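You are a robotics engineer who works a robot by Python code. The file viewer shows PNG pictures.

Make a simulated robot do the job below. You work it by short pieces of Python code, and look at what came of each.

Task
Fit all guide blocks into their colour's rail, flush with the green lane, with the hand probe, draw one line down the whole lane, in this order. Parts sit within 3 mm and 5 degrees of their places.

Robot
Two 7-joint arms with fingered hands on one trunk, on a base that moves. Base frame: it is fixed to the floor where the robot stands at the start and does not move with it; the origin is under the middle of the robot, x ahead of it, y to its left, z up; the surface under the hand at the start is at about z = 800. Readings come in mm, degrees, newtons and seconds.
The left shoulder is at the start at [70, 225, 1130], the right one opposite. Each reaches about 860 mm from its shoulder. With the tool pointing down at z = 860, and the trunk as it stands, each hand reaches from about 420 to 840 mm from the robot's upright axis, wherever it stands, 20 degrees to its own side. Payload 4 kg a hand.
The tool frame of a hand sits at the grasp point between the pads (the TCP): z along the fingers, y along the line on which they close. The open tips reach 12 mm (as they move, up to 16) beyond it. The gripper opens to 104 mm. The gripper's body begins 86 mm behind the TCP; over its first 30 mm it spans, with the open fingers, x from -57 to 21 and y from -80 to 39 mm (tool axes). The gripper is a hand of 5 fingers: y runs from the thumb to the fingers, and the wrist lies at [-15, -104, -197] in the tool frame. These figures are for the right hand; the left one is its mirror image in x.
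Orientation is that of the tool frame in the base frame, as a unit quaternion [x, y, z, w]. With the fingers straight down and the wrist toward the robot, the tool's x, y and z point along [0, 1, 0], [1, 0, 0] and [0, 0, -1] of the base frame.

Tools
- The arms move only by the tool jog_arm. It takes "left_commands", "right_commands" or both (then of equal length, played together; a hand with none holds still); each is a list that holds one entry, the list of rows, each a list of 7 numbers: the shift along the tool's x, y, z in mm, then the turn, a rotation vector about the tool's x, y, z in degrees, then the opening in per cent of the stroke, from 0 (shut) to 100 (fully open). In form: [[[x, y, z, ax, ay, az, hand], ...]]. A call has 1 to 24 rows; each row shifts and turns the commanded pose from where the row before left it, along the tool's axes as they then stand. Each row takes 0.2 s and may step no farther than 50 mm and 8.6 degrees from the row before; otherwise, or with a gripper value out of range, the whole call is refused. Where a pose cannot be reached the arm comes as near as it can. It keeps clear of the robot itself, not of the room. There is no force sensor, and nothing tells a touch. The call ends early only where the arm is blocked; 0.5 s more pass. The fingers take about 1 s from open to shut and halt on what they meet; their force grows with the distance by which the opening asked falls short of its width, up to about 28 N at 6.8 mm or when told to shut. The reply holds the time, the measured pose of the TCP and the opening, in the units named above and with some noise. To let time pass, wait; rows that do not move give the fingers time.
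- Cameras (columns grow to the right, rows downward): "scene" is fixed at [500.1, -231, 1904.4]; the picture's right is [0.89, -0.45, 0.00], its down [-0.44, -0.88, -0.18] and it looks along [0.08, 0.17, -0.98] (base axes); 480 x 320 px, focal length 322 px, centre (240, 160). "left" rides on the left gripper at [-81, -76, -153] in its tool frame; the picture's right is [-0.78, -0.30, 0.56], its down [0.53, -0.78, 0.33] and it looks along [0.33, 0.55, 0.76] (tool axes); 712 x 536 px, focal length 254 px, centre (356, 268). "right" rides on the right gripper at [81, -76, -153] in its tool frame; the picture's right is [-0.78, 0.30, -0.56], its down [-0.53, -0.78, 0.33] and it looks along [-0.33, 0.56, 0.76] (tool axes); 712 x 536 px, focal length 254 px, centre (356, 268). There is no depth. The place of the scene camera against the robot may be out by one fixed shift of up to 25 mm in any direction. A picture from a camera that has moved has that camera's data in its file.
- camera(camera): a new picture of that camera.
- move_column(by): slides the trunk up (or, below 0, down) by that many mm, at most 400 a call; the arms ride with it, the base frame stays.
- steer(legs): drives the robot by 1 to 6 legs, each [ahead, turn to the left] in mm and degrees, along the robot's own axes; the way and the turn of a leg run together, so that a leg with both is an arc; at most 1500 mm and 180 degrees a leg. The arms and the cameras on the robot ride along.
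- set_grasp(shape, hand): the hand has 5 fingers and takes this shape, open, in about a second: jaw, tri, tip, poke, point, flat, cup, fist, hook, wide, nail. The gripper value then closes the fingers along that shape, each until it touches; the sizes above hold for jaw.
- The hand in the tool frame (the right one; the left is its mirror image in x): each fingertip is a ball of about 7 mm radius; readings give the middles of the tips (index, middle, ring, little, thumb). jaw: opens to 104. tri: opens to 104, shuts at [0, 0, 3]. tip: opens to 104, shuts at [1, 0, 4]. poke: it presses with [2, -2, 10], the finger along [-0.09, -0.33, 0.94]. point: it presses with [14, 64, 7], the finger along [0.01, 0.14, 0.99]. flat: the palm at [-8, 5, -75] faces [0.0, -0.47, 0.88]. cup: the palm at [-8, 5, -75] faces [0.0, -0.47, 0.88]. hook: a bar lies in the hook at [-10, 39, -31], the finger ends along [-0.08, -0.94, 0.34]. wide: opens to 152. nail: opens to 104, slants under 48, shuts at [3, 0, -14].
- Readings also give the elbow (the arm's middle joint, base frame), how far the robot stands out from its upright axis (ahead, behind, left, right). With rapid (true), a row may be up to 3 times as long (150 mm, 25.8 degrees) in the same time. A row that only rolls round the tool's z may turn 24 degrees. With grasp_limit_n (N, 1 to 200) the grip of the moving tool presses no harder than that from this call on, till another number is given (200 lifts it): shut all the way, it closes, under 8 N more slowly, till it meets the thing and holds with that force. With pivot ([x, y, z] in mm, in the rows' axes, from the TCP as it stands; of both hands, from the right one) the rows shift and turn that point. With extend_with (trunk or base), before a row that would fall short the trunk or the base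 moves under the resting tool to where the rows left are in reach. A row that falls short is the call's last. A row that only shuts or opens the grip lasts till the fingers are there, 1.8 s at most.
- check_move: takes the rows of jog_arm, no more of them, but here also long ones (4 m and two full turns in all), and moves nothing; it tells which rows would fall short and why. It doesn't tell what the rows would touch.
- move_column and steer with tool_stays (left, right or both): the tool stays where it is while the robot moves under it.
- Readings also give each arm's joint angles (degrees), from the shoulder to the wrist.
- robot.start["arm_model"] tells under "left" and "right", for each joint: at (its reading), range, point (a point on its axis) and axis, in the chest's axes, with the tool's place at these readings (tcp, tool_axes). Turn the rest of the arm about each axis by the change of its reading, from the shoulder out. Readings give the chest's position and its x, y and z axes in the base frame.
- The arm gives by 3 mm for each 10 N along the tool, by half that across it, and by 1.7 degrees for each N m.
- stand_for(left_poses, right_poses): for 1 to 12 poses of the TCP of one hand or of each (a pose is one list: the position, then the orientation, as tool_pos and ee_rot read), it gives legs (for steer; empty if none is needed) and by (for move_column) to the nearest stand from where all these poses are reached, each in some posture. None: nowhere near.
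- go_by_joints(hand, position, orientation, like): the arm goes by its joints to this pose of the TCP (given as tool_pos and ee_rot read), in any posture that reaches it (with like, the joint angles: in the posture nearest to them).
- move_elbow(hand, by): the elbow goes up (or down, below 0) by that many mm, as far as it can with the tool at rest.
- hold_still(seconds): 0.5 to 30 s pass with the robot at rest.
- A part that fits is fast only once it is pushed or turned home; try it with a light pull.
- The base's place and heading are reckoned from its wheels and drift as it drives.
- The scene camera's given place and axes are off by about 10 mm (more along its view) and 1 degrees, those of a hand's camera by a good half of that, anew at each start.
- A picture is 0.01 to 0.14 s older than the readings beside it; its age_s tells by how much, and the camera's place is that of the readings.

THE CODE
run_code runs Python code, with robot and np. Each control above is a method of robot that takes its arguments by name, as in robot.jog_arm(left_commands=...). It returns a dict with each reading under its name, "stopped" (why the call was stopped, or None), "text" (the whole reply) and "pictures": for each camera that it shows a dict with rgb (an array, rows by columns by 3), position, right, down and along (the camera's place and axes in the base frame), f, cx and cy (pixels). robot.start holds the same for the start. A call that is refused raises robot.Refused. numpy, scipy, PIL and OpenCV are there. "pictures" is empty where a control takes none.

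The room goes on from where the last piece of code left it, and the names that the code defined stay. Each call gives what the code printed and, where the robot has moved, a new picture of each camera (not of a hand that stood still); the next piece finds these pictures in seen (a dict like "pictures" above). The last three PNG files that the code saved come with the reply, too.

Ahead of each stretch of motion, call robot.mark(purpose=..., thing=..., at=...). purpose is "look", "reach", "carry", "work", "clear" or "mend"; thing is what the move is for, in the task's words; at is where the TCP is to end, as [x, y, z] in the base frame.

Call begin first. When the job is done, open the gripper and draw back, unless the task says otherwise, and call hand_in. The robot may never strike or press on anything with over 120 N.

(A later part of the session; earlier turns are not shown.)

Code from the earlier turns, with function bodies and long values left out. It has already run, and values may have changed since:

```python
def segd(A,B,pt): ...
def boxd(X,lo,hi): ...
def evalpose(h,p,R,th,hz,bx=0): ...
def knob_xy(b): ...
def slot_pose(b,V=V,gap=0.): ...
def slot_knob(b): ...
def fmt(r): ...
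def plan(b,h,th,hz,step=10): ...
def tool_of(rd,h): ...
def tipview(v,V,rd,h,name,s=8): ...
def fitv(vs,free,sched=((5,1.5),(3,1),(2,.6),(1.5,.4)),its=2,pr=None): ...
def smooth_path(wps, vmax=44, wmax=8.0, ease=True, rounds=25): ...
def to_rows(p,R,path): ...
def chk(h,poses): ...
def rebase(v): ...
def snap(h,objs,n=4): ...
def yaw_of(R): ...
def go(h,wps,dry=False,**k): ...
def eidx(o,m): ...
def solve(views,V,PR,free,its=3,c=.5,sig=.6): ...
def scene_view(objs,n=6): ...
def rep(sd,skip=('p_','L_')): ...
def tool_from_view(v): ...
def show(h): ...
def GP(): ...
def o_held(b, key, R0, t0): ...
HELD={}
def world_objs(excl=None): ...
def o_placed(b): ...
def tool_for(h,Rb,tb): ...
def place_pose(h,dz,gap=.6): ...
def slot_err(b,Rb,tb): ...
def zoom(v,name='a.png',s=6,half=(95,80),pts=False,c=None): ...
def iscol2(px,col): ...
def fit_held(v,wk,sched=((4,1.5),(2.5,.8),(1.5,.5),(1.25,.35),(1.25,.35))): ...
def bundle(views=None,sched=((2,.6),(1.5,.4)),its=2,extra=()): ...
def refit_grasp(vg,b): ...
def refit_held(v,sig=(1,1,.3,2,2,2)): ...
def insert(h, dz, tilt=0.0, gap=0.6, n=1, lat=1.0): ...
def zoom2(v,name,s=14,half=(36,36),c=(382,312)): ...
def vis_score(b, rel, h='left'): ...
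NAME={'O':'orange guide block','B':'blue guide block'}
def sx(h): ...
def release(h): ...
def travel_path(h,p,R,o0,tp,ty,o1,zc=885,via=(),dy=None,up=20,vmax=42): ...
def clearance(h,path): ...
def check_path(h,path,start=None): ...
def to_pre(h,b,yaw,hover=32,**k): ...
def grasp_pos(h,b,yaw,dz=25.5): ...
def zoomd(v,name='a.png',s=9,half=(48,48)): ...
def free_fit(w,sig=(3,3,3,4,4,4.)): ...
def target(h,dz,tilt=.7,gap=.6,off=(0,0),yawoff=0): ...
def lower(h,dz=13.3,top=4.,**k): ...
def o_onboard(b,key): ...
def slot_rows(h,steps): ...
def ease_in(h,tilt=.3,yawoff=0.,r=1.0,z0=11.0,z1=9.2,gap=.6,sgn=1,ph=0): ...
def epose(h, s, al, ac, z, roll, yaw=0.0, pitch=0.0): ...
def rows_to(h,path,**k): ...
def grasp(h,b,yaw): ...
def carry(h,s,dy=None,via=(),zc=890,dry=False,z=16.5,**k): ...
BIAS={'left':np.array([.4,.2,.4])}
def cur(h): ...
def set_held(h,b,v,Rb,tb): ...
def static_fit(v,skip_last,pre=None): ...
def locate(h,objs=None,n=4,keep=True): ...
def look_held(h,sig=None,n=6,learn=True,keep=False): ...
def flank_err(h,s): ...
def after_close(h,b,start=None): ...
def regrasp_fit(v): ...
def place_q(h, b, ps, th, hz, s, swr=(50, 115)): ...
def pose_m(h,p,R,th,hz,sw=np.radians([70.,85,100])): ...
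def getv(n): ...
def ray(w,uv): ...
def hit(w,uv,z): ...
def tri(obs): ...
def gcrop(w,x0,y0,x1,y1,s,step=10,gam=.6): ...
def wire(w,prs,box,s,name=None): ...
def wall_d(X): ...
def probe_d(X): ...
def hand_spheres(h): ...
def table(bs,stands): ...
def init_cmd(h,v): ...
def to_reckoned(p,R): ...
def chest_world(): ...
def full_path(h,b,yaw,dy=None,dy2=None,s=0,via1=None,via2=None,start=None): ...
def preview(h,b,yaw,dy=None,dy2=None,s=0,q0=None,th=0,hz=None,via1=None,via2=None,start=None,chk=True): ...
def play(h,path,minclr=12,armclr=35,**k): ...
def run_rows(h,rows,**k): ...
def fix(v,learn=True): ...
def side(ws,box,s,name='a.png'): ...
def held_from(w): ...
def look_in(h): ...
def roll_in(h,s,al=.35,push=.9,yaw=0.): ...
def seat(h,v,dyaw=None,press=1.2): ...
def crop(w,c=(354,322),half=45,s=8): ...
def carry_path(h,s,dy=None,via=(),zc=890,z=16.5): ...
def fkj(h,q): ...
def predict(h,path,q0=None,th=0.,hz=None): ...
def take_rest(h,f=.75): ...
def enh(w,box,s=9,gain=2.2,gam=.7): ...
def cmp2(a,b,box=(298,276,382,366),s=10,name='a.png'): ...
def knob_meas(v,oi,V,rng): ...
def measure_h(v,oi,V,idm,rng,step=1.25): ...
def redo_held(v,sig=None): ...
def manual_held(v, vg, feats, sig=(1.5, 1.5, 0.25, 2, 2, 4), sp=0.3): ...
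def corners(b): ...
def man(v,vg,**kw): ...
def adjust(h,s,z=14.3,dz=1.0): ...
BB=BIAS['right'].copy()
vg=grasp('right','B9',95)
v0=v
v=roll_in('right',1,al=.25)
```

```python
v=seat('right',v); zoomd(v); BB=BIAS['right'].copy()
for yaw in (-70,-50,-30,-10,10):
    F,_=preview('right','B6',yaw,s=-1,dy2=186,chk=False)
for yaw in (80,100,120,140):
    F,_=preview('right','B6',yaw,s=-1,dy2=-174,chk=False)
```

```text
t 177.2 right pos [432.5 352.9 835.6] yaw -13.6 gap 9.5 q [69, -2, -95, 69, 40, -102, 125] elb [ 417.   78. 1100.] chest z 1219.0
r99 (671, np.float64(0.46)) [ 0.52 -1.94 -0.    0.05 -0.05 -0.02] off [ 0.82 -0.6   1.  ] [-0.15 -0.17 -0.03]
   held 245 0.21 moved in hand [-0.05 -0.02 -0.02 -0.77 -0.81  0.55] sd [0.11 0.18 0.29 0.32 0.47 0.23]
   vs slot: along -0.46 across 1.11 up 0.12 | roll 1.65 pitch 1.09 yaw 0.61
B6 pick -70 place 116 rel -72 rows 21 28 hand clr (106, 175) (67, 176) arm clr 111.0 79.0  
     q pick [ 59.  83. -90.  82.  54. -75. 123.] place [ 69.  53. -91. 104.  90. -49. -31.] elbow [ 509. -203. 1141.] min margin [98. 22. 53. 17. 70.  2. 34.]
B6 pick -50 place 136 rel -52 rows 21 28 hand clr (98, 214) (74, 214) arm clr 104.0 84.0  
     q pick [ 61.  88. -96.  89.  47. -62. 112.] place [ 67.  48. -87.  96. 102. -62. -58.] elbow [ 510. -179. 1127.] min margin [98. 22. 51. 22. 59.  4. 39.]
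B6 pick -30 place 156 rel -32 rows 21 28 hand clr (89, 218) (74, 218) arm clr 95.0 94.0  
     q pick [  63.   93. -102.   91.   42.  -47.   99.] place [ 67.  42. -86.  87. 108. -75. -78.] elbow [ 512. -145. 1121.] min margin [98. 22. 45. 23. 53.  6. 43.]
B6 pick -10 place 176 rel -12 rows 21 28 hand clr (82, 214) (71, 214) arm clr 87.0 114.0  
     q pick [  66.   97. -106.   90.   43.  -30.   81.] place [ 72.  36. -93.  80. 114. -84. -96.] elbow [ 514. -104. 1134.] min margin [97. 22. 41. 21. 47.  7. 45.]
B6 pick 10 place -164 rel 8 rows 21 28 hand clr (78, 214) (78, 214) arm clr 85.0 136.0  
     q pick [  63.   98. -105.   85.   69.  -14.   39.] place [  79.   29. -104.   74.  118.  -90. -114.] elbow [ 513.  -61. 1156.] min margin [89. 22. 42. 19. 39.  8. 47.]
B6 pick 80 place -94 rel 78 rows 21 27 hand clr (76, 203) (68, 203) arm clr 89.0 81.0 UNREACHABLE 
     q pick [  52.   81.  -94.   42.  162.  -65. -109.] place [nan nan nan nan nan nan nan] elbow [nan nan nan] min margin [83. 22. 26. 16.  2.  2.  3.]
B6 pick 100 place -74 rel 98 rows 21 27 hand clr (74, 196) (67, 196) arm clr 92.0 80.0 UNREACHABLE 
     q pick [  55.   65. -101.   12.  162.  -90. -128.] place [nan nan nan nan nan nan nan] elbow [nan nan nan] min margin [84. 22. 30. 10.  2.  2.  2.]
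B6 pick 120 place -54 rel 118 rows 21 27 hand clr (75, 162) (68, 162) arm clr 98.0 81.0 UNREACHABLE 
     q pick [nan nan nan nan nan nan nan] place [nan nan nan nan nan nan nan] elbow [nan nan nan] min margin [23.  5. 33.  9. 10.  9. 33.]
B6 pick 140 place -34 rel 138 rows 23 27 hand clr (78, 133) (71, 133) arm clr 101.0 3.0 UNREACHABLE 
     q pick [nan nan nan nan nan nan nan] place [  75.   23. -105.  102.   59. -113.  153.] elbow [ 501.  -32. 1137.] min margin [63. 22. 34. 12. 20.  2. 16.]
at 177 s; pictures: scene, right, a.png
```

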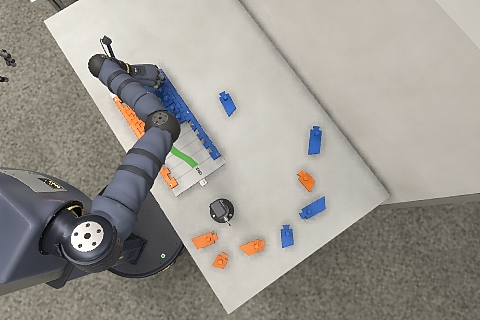

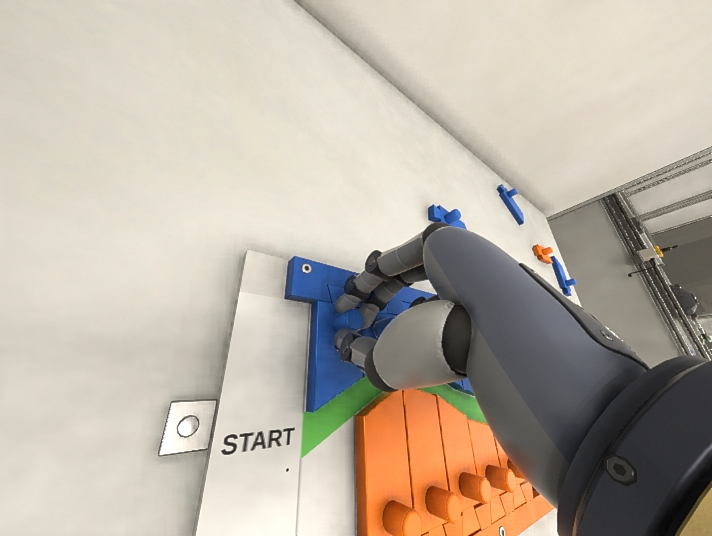

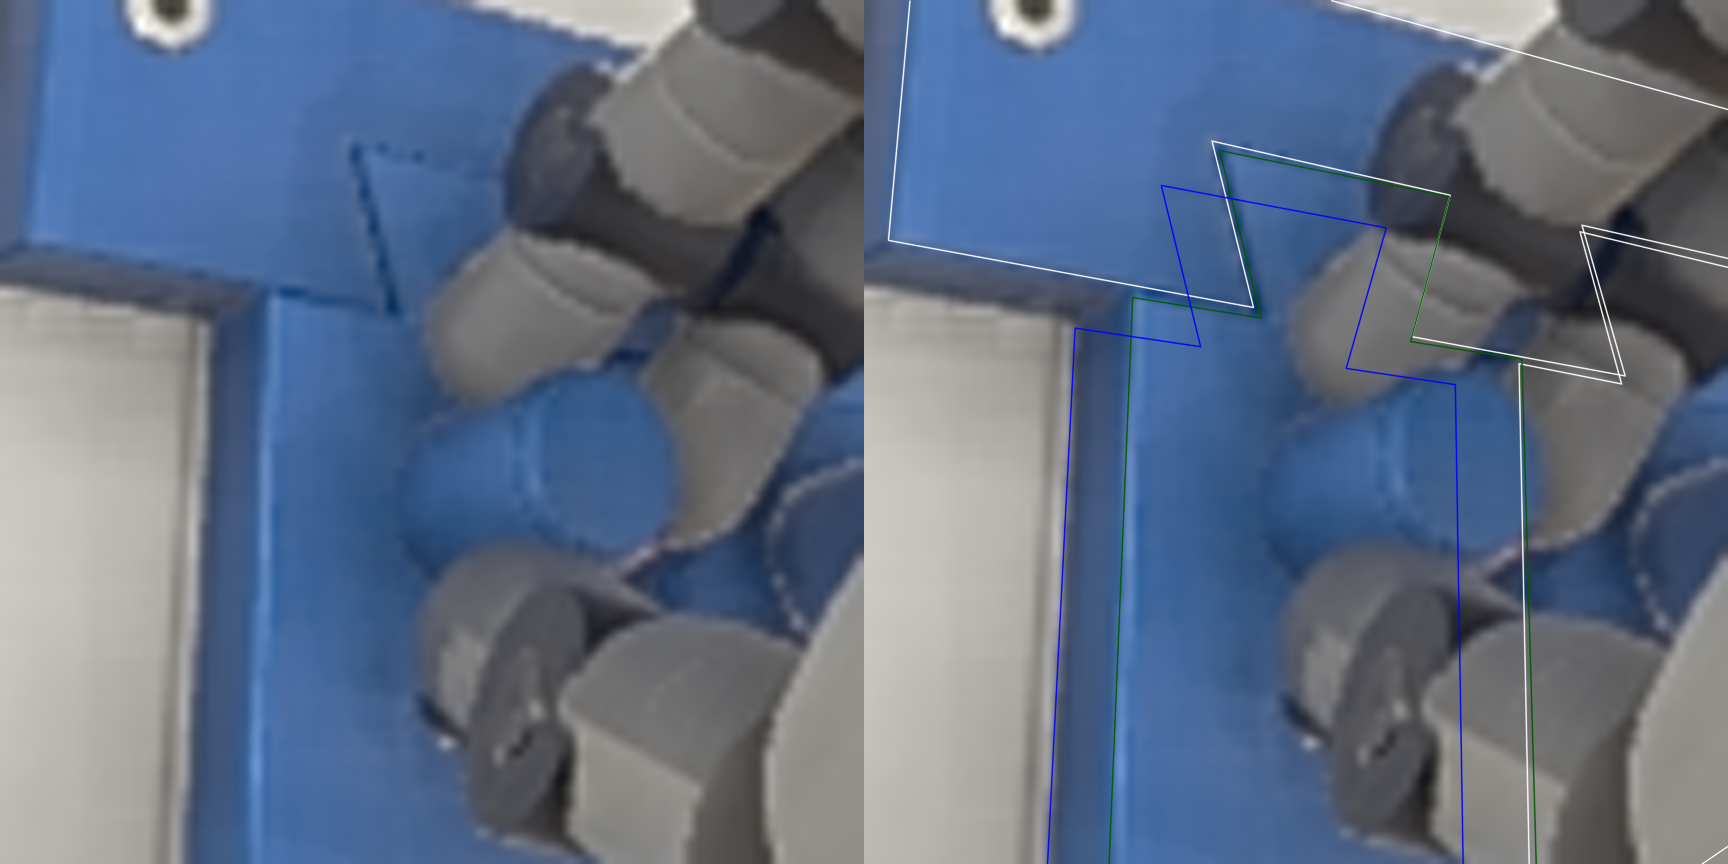

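```python
for yaw in (0,20,30):
    F,_=preview('right','B6',yaw,s=-1,dy2=186)
```

```text
B6 pick 0 place -174 rel -2 rows 21 28 hand clr (81, 213) (74, 213) arm clr 85.0 126.0  every row is in reach
     q pick [  65.   97. -107.   88.   50.  -22.   66.] place [  76.   32.  -98.   77.  116.  -87. -105.] elbow [ 515.  -82. 1145.] min margin [93. 22. 40. 20. 43.  8. 46.]
B6 pick 20 place -154 rel 18 rows 21 28 hand clr (77, 213) (85, 213) arm clr 83.0 144.0  every row is in reach
     q pick [  67.   97. -109.   81.  109.  -12.   -9.] place [  81.   26. -108.   72.  119.  -93. -122.] elbow [ 509.  -42. 1163.] min margin [86. 22. 38. 19. 36.  8. 46.]
B6 pick 30 place -144 rel 28 rows 21 28 hand clr (77, 213) (97, 213) arm clr 82.0 151.0  every row is in reach
     q pick [  80.   97. -120.   76.  136.  -19.  -45.] place [  82.   23. -110.   71.  118.  -96. -130.] elbow [ 505.  -25. 1168.] min margin [84. 22. 27. 19. 28.  8. 39.]
at 177 s; pictures: scene
```

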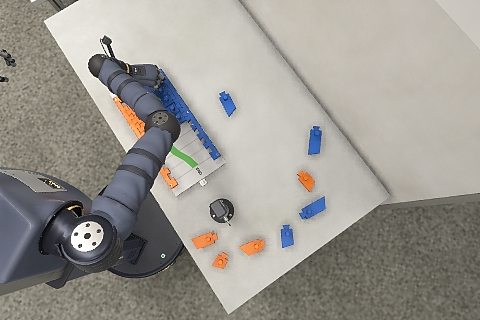

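```python
v=to_pre('right','B6',0); zoom(v,'a.png',4,(140,110),True)
```

```text
21 rows, clearance probe/wall (80, 213) arm 85 forecast q [  66.  101. -102.   91.   56.  -26.   57.]
t 183.7 right pos [ 703.7 -304.8  859.4] yaw -0.5 gap 31.2 q [67, 101, -102, 92, 55, -27, 58] elb [ 361. -418. 1232.] chest z 1218.6
r100 (714, np.float64(0.18)) [-0.8  -0.94 -0.5  -0.06  0.   -0.11] off [-1.67  1.38  0.44] [-0.27 -0.02 -0.11]
block moved [ 0.   -0.13  0.04] {}
at 184 s; pictures: scene, right, a.png
```

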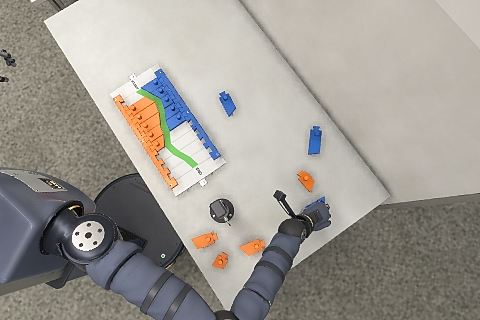

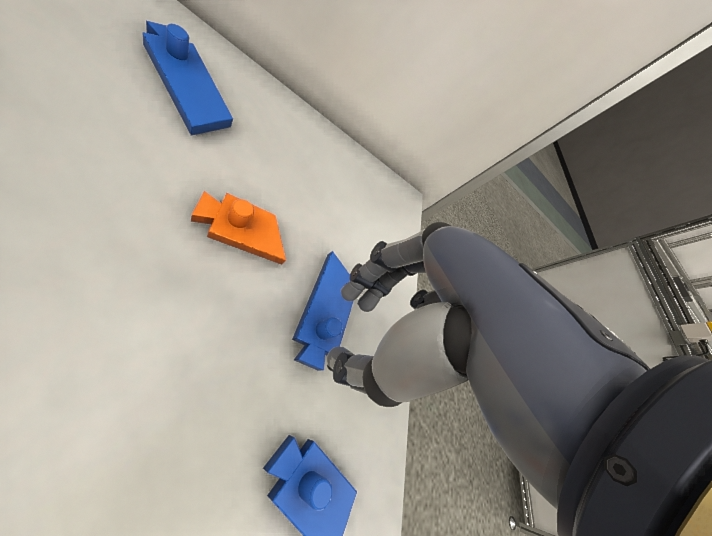

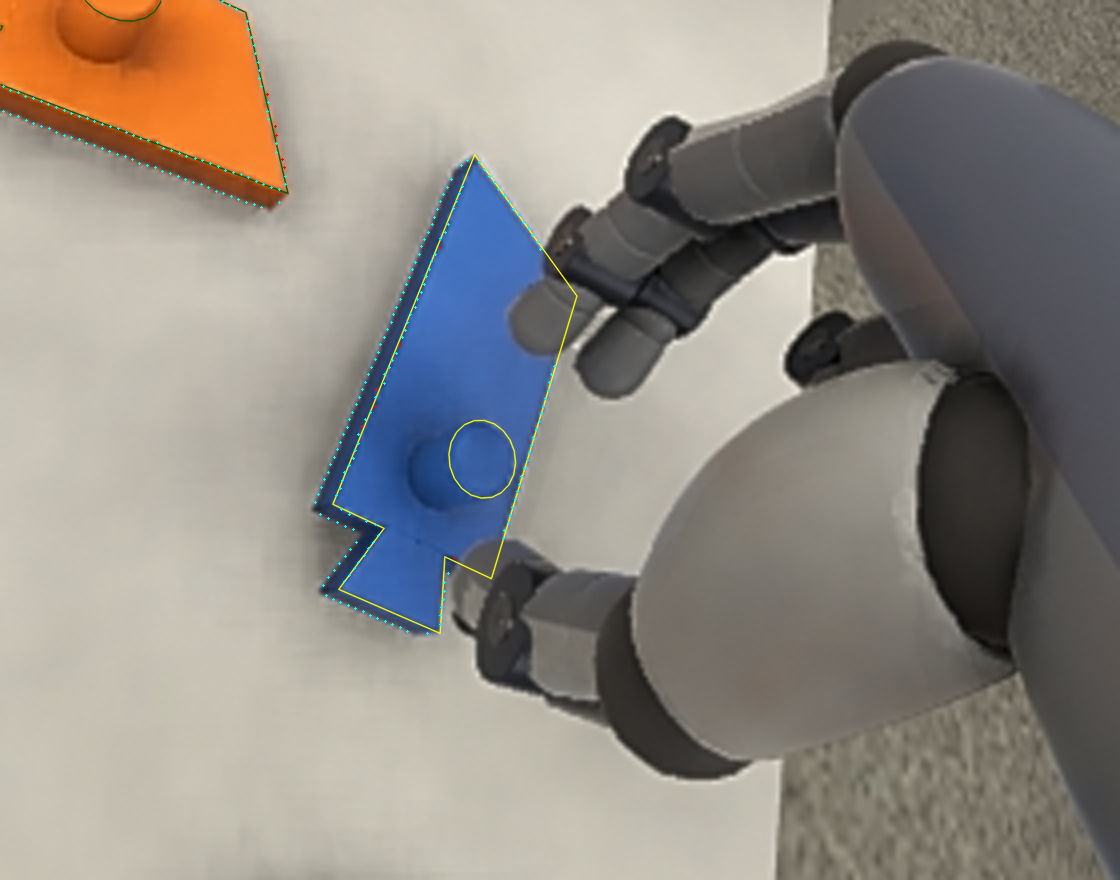

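```python
take_rest('right',.5)
vg=grasp('right','B6',0); zoom(vg,'a.png',7,(80,80),True)
```

```text
rest [-0.75  0.62  0.2 ] bias [-0.31  0.67 -0.13]
t 185.7 right pos [ 707.2 -305.4  826.6] yaw -0.5 gap 9.6 q [66, 97, -106, 88, 49, -22, 66] elb [ 380. -411. 1225.] chest z 1218.6
   tips [8.7, 12.0, 4.1] [-9.1, 11.9, 3.4] [-0.4, -9.9, 2.0]
   fit 326 0.39 knob in tool [0.94 1.84 4.31] sd z 0.1
r102 (543, np.float64(0.18)) [-2.23 -2.34  0.32 -0.13 -0.13 -0.15] off [ 0.49 -0.07  0.28] [-0.29 -0.23 -0.1 ] shifted by [ 1.41 -0.48  3.43]
at 186 s; pictures: scene, right, a.png
```

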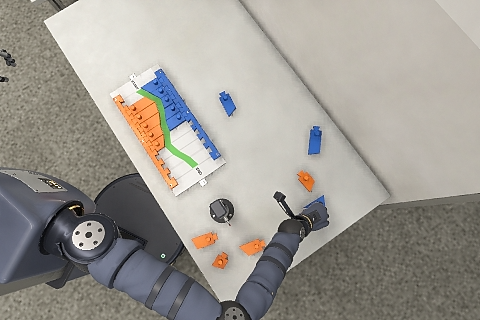

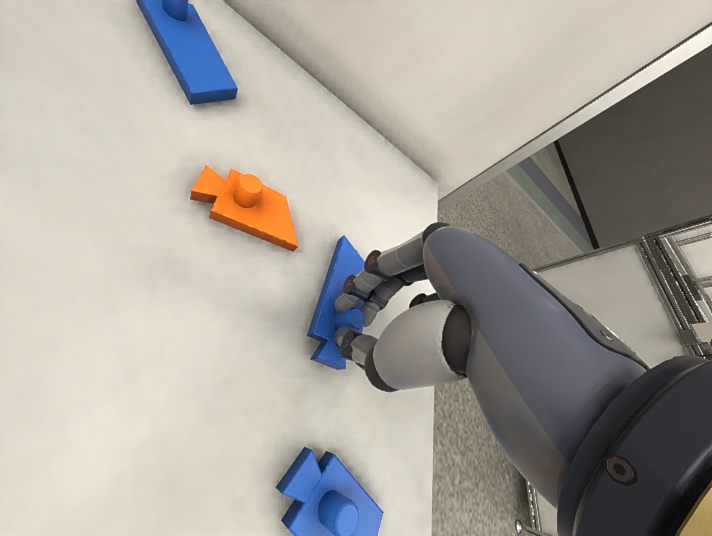

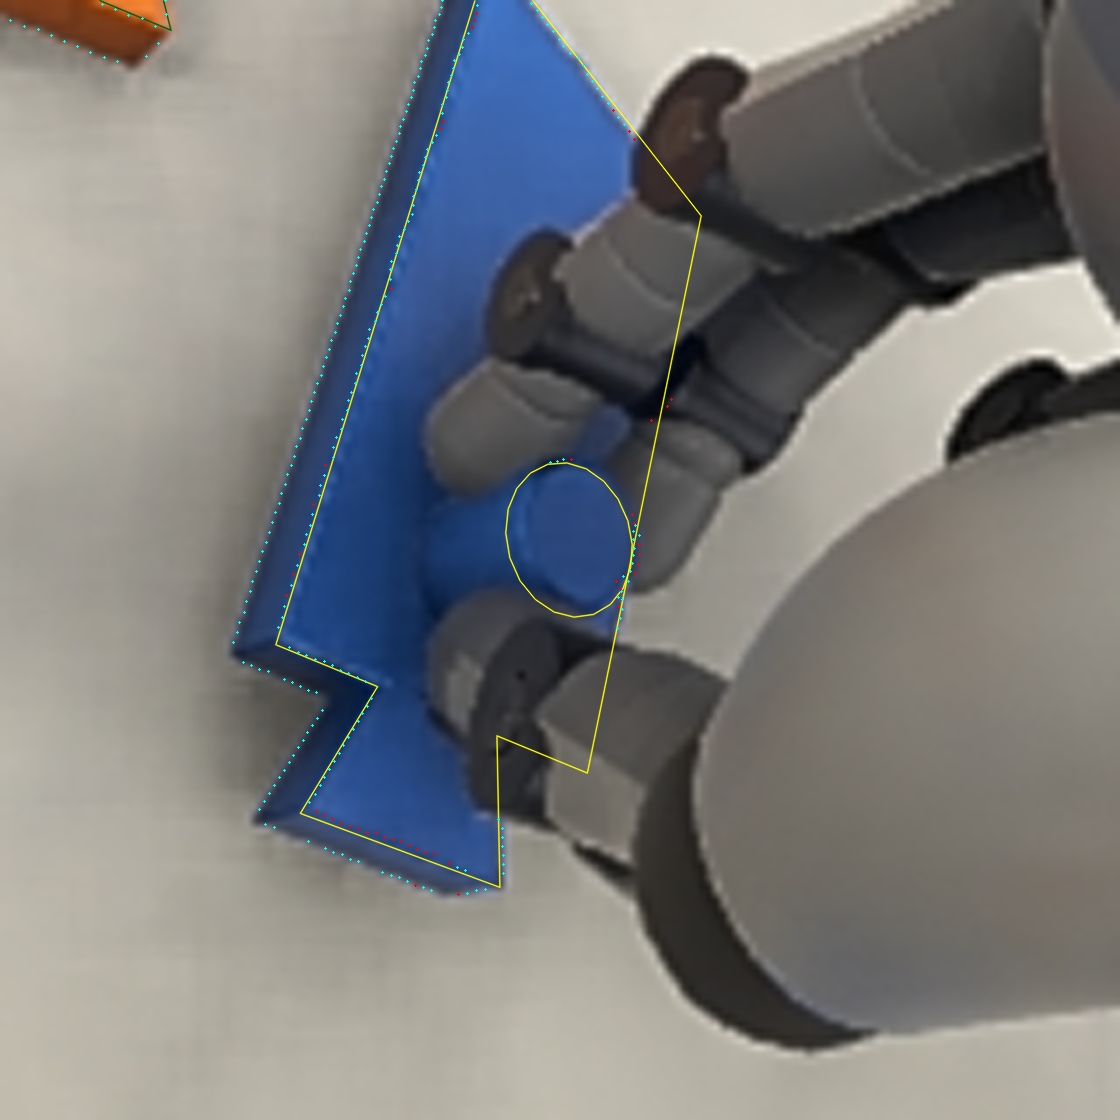

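```python
BIAS['right']=(BB+BIAS['right'])/2
v=carry('right',-1,z=17.5,dy=183); cmp2(vg,v,box=(296,228,384,380),s=7)
```

```text
27 rows, clearance probe/wall (76, 213) arm 126 forecast q [  73.   34.  -93.   77.  114.  -88. -101.]
t 192.3 right pos [461.8 160.1 853.8] yaw -178.5 gap 9.7 q [73, 33, -94, 77, 114, -87, -101] elb [ 511.  -92. 1136.] chest z 1219.8
r103 (822, np.float64(0.2)) [-2.15  0.14  0.5  -0.05 -0.03 -0.09] off [-1.78  2.68 -0.52] [ 0.13 -0.35 -0.31]
   held 272 0.22 moved in hand [ 0.39  0.37  0.11 -0.96 -2.14  3.65] sd [0.09 0.09 0.2  0.31 0.21 0.09]
   vs slot: along 0.32 across -2.53 up 18.95 | roll 8.14 pitch 2.55 yaw 3.20
   low flank: along 0.84 toward low side 2.83 height 17.86
at 192 s; pictures: scene, right, a.png
```

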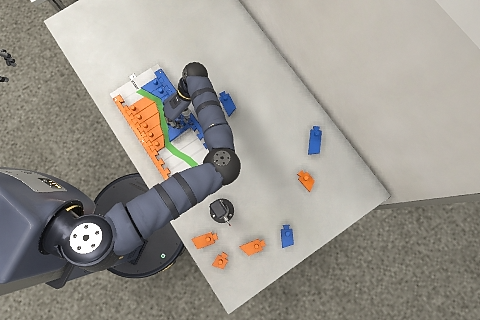

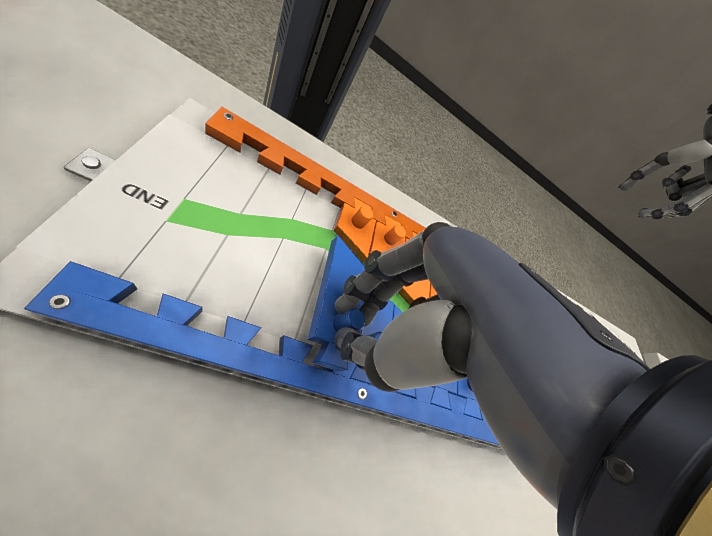

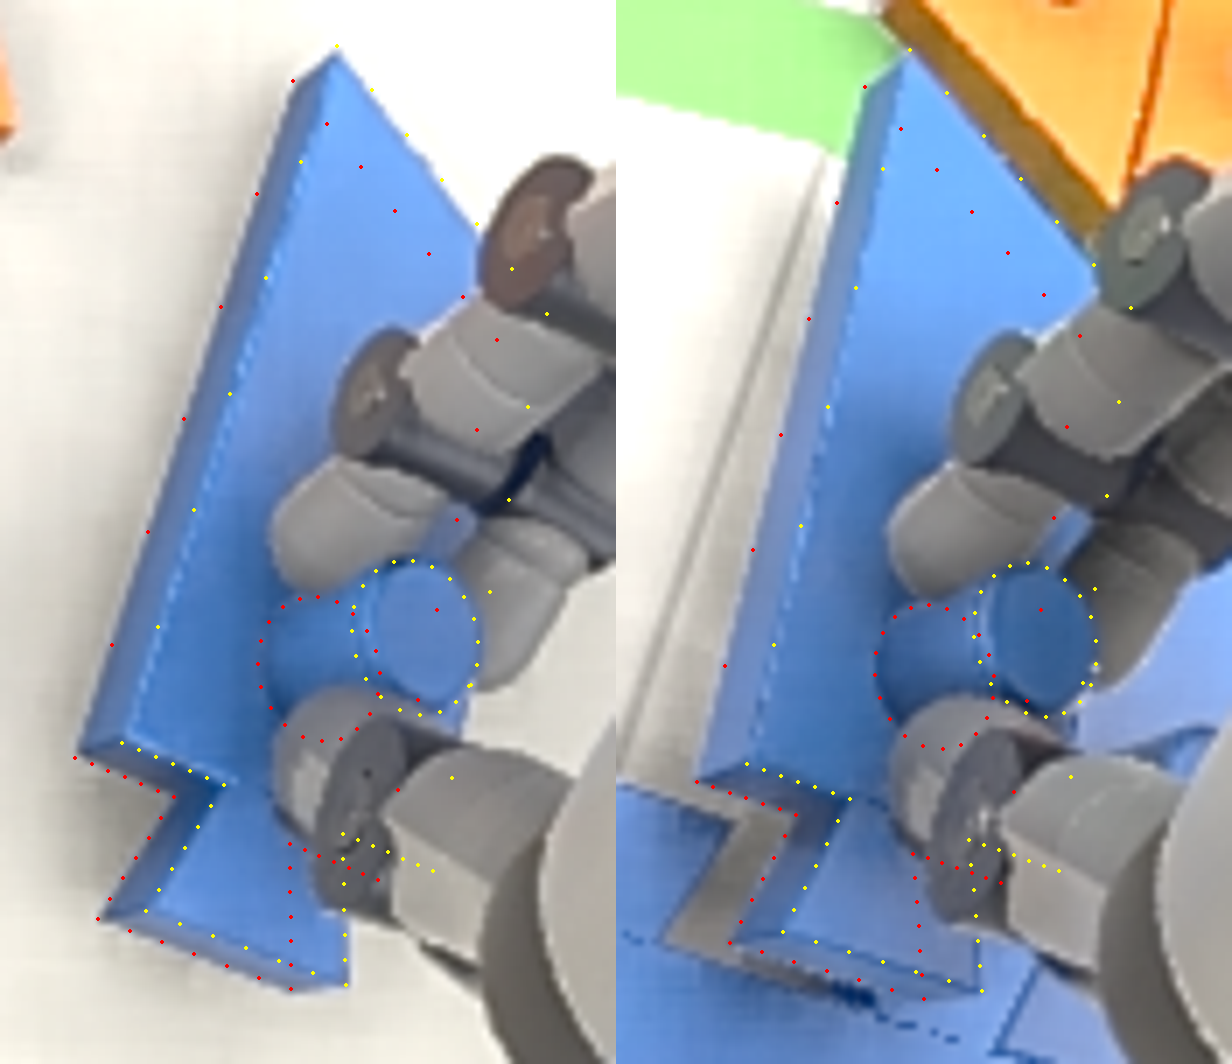

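```python
take_rest('right',.6)
v0=v; v=adjust('right',-1,z=14.5); cmp2(v0,v,box=(296,228,384,380),s=7)
```

```text
rest [-0.56  0.97 -0.17] bias [-1.22  2.43 -0.75]
t 193.6 right pos [462.1 157.5 852.3] yaw 178.6 gap 10.9 q [72, 35, -92, 77, 116, -86, -102] elb [ 508. -102. 1131.] chest z 1219.8
r104 (866, np.float64(0.22)) [-2.01 -1.45 -0.69  0.01 -0.01 -0.18] off [-0.95 -0.53  0.04] [ 0.46 -0.03  0.22]
   held 259 0.29 moved in hand [-0.06  0.87 -0.1  -1.75 -2.54 -3.71] sd [0.09 0.1  0.2  0.37 0.2  0.09]
   vs slot: along 1.48 across 1.84 up 15.49 | roll 7.27 pitch -0.15 yaw -3.77
   low flank: along 0.86 toward low side -2.40 height 14.28
at 194 s; pictures: scene, right, a.png
```

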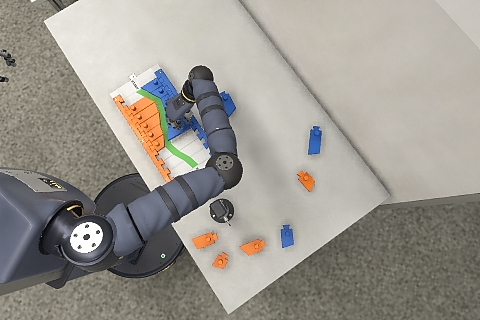

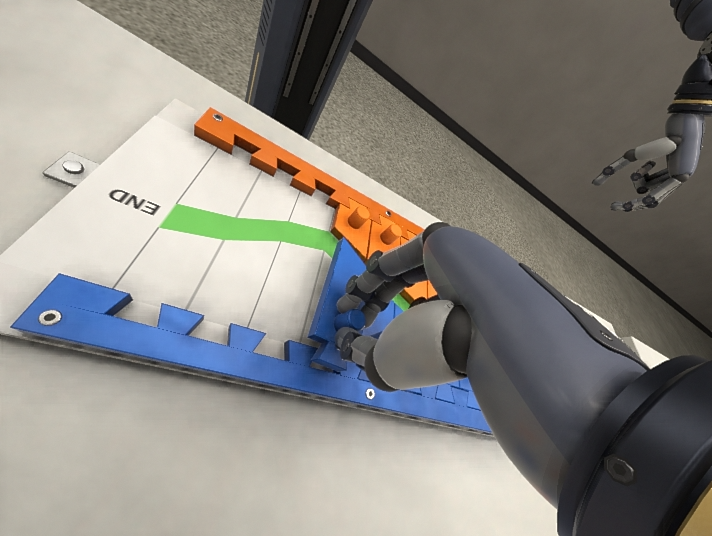

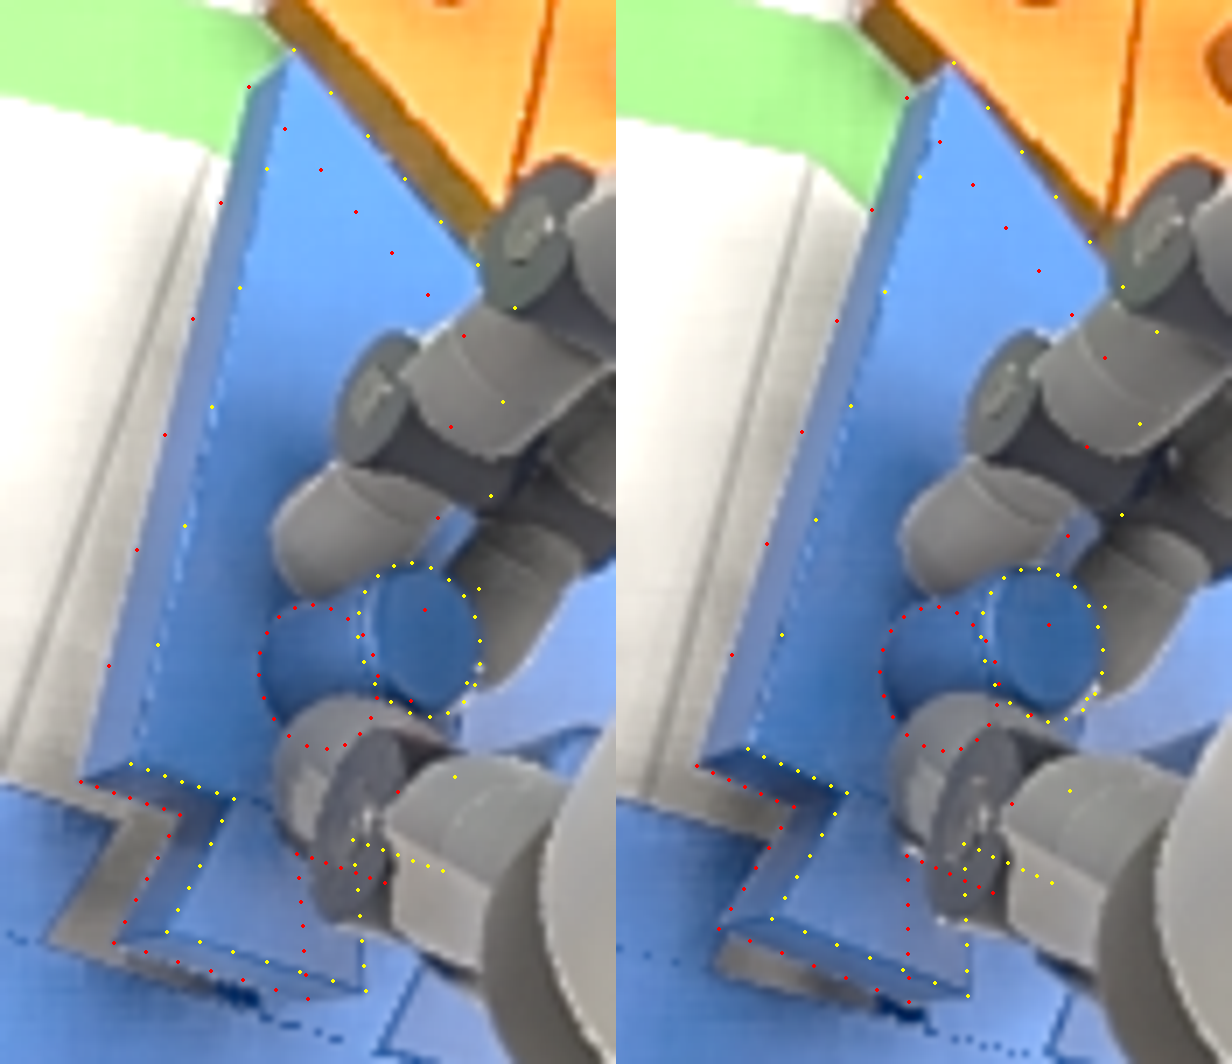

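```python
take_rest('right',.4)
v=roll_in('right',-1,al=.3); zoomd(v)
```

```text
rest [-0.3  -0.16  0.01] bias [-1.99  2.   -0.72]
t 195.5 right pos [462.7 154.3 845.4] yaw -177.6 gap 10.3 q [70, 38, -91, 79, 116, -83, -110] elb [ 511. -122. 1127.] chest z 1220.0
r105 (961, np.float64(0.45)) [-1.24 -0.69  0.57  0.05 -0.19 -0.28] off [-0.39 -0.86  4.26] [ 0.1  -0.03 -0.28]
   held 234 0.24 moved in hand [-0.83 -0.22 -0.14 -1.45 -2.48  5.36] sd [0.14 0.15 0.29 0.33 0.19 0.13]
   vs slot: along 0.67 across -0.08 up 10.24 | roll 1.67 pitch 2.29 yaw 5.09
at 195 s; pictures: scene, right, a.png
```

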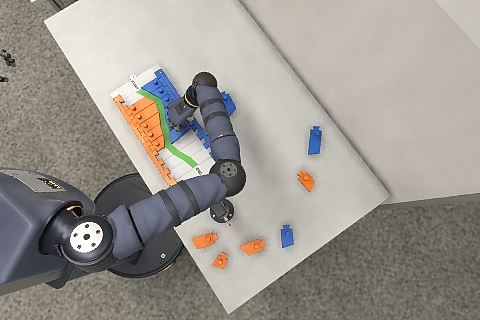

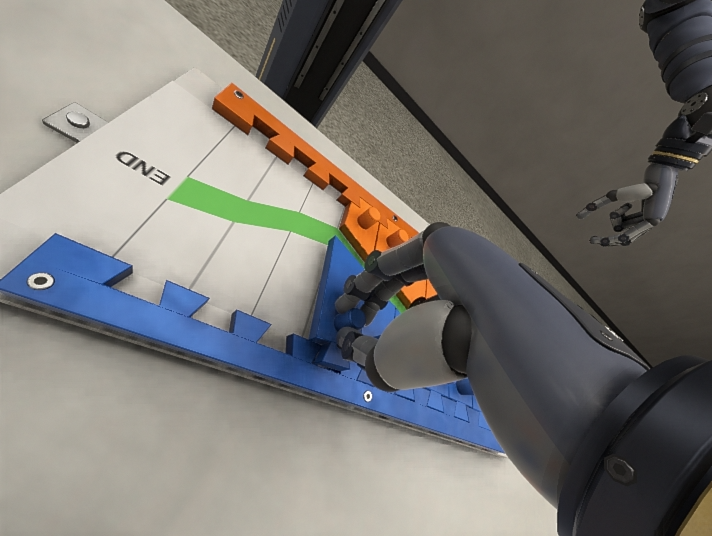

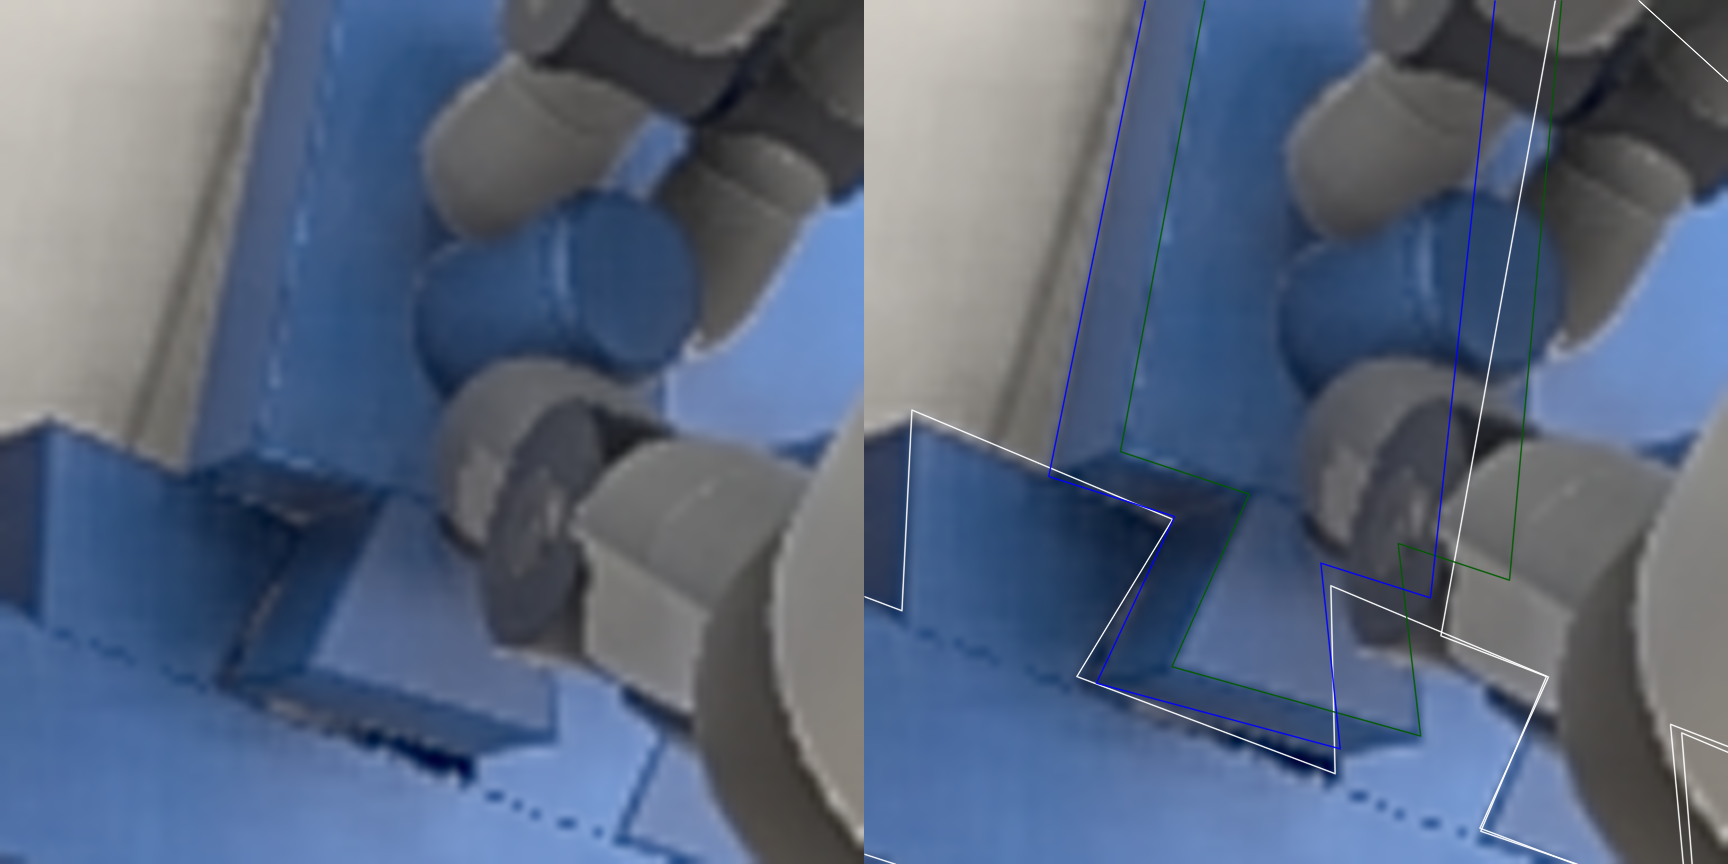

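```python
h='right'
robot.mark(purpose="mend",thing=NAME['B'],at=place_pose(h,0)[0].tolist())
rows_to(h,[epose(h,-1,.5,0,12.5,2,5.),epose(h,-1,.35,-1.0,14.3,7,2.4)]); v1=v; v=look_held(h); flank_err(h,-1); cmp2(v1,v,box=(296,228,384,380),s=7)
```

```text
t 196.4 right pos [467.1 154.8 852.2] yaw 179.2 gap 9.8 q [71, 36, -92, 75, 118, -87, -105] elb [ 512. -110. 1130.] chest z 1219.9
r106 (857, np.float64(0.28)) [-3.05 -0.41  0.05  0.1   0.04 -0.23] off [ 1.44 -1.12  0.5 ] [ 0.08  0.04 -0.06]
   held 263 0.24 moved in hand [ 1.18 -0.27  0.07 -1.84 -1.52  2.68] sd [0.12 0.1  0.21 0.32 0.18 0.11]
   vs slot: along -1.43 across 1.76 up 15.42 | roll 5.23 pitch -2.63 yaw 4.68
   low flank: along -0.60 toward low side -1.28 height 14.22
at 196 s; pictures: scene, right, a.png
```

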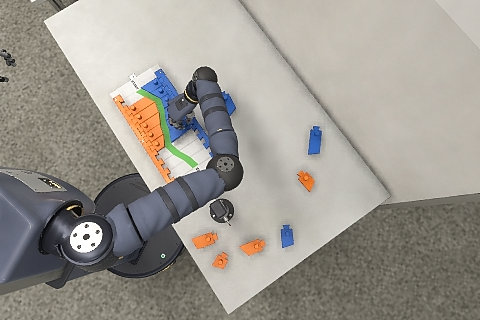

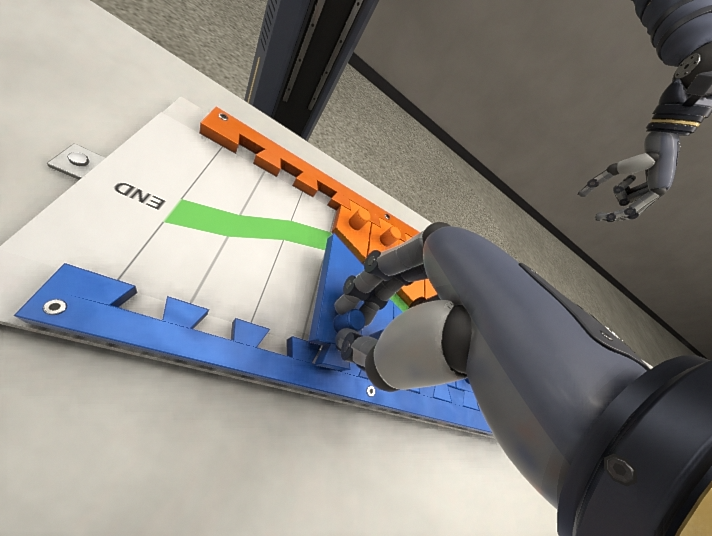

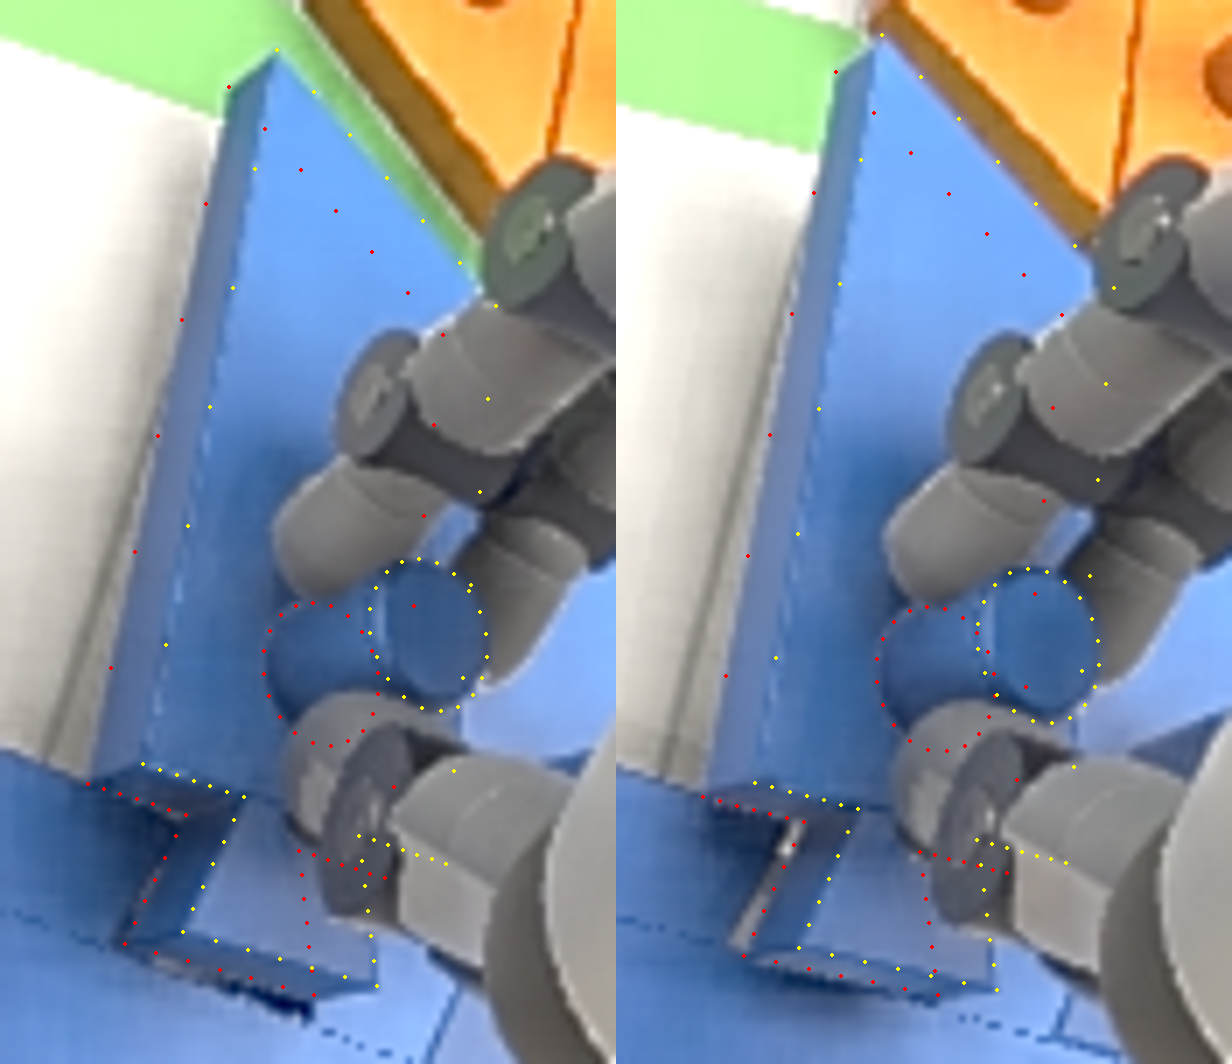

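```python
def roll_in(h,s,al=.35,push=1.8,yaw=0.5,ac0=-1.8,purpose="work"):
    robot.mark(purpose=purpose,thing=NAME[HELD[h][0][0]],at=place_pose(h,0)[0].tolist())
    path=[epose(h,s,al,ac0,13.3,7,yaw),epose(h,s,al,ac0,10.1,7,yaw),epose(h,s,al,0,9.9,7,yaw),epose(h,s,al,push,9.7,7,yaw*.5),
          epose(h,s,al,push,8.3,5,0),epose(h,s,al*.6,push*.55,7.,2.5,0),epose(h,s,.1,.2,5.5,0,0)]
    rows_to(h,path); return look_in(h)
v=roll_in('right',-1,al=.35,yaw=0.); zoomd(v)
```

```text
t 198.3 right pos [463.9 153.8 843.9] yaw 174.7 gap 10.1 q [69, 41, -90, 82, 116, -78, -104] elb [ 510. -137. 1125.] chest z 1219.9
r107 (994, np.float64(0.24)) [-2.49  0.78 -0.54 -0.04 -0.06 -0.1 ] off [ 0.09 -0.04  1.78] [ 0.19 -0.1  -0.05]
   held 252 0.2 moved in hand [-0.21  0.05 -0.1  -0.37  0.26  0.81] sd [0.12 0.16 0.27 0.32 0.18 0.12]
   vs slot: along 0.27 across -0.38 up 7.13 | roll 0.15 pitch -0.18 yaw 0.76
at 198 s; pictures: scene, right, a.png
```

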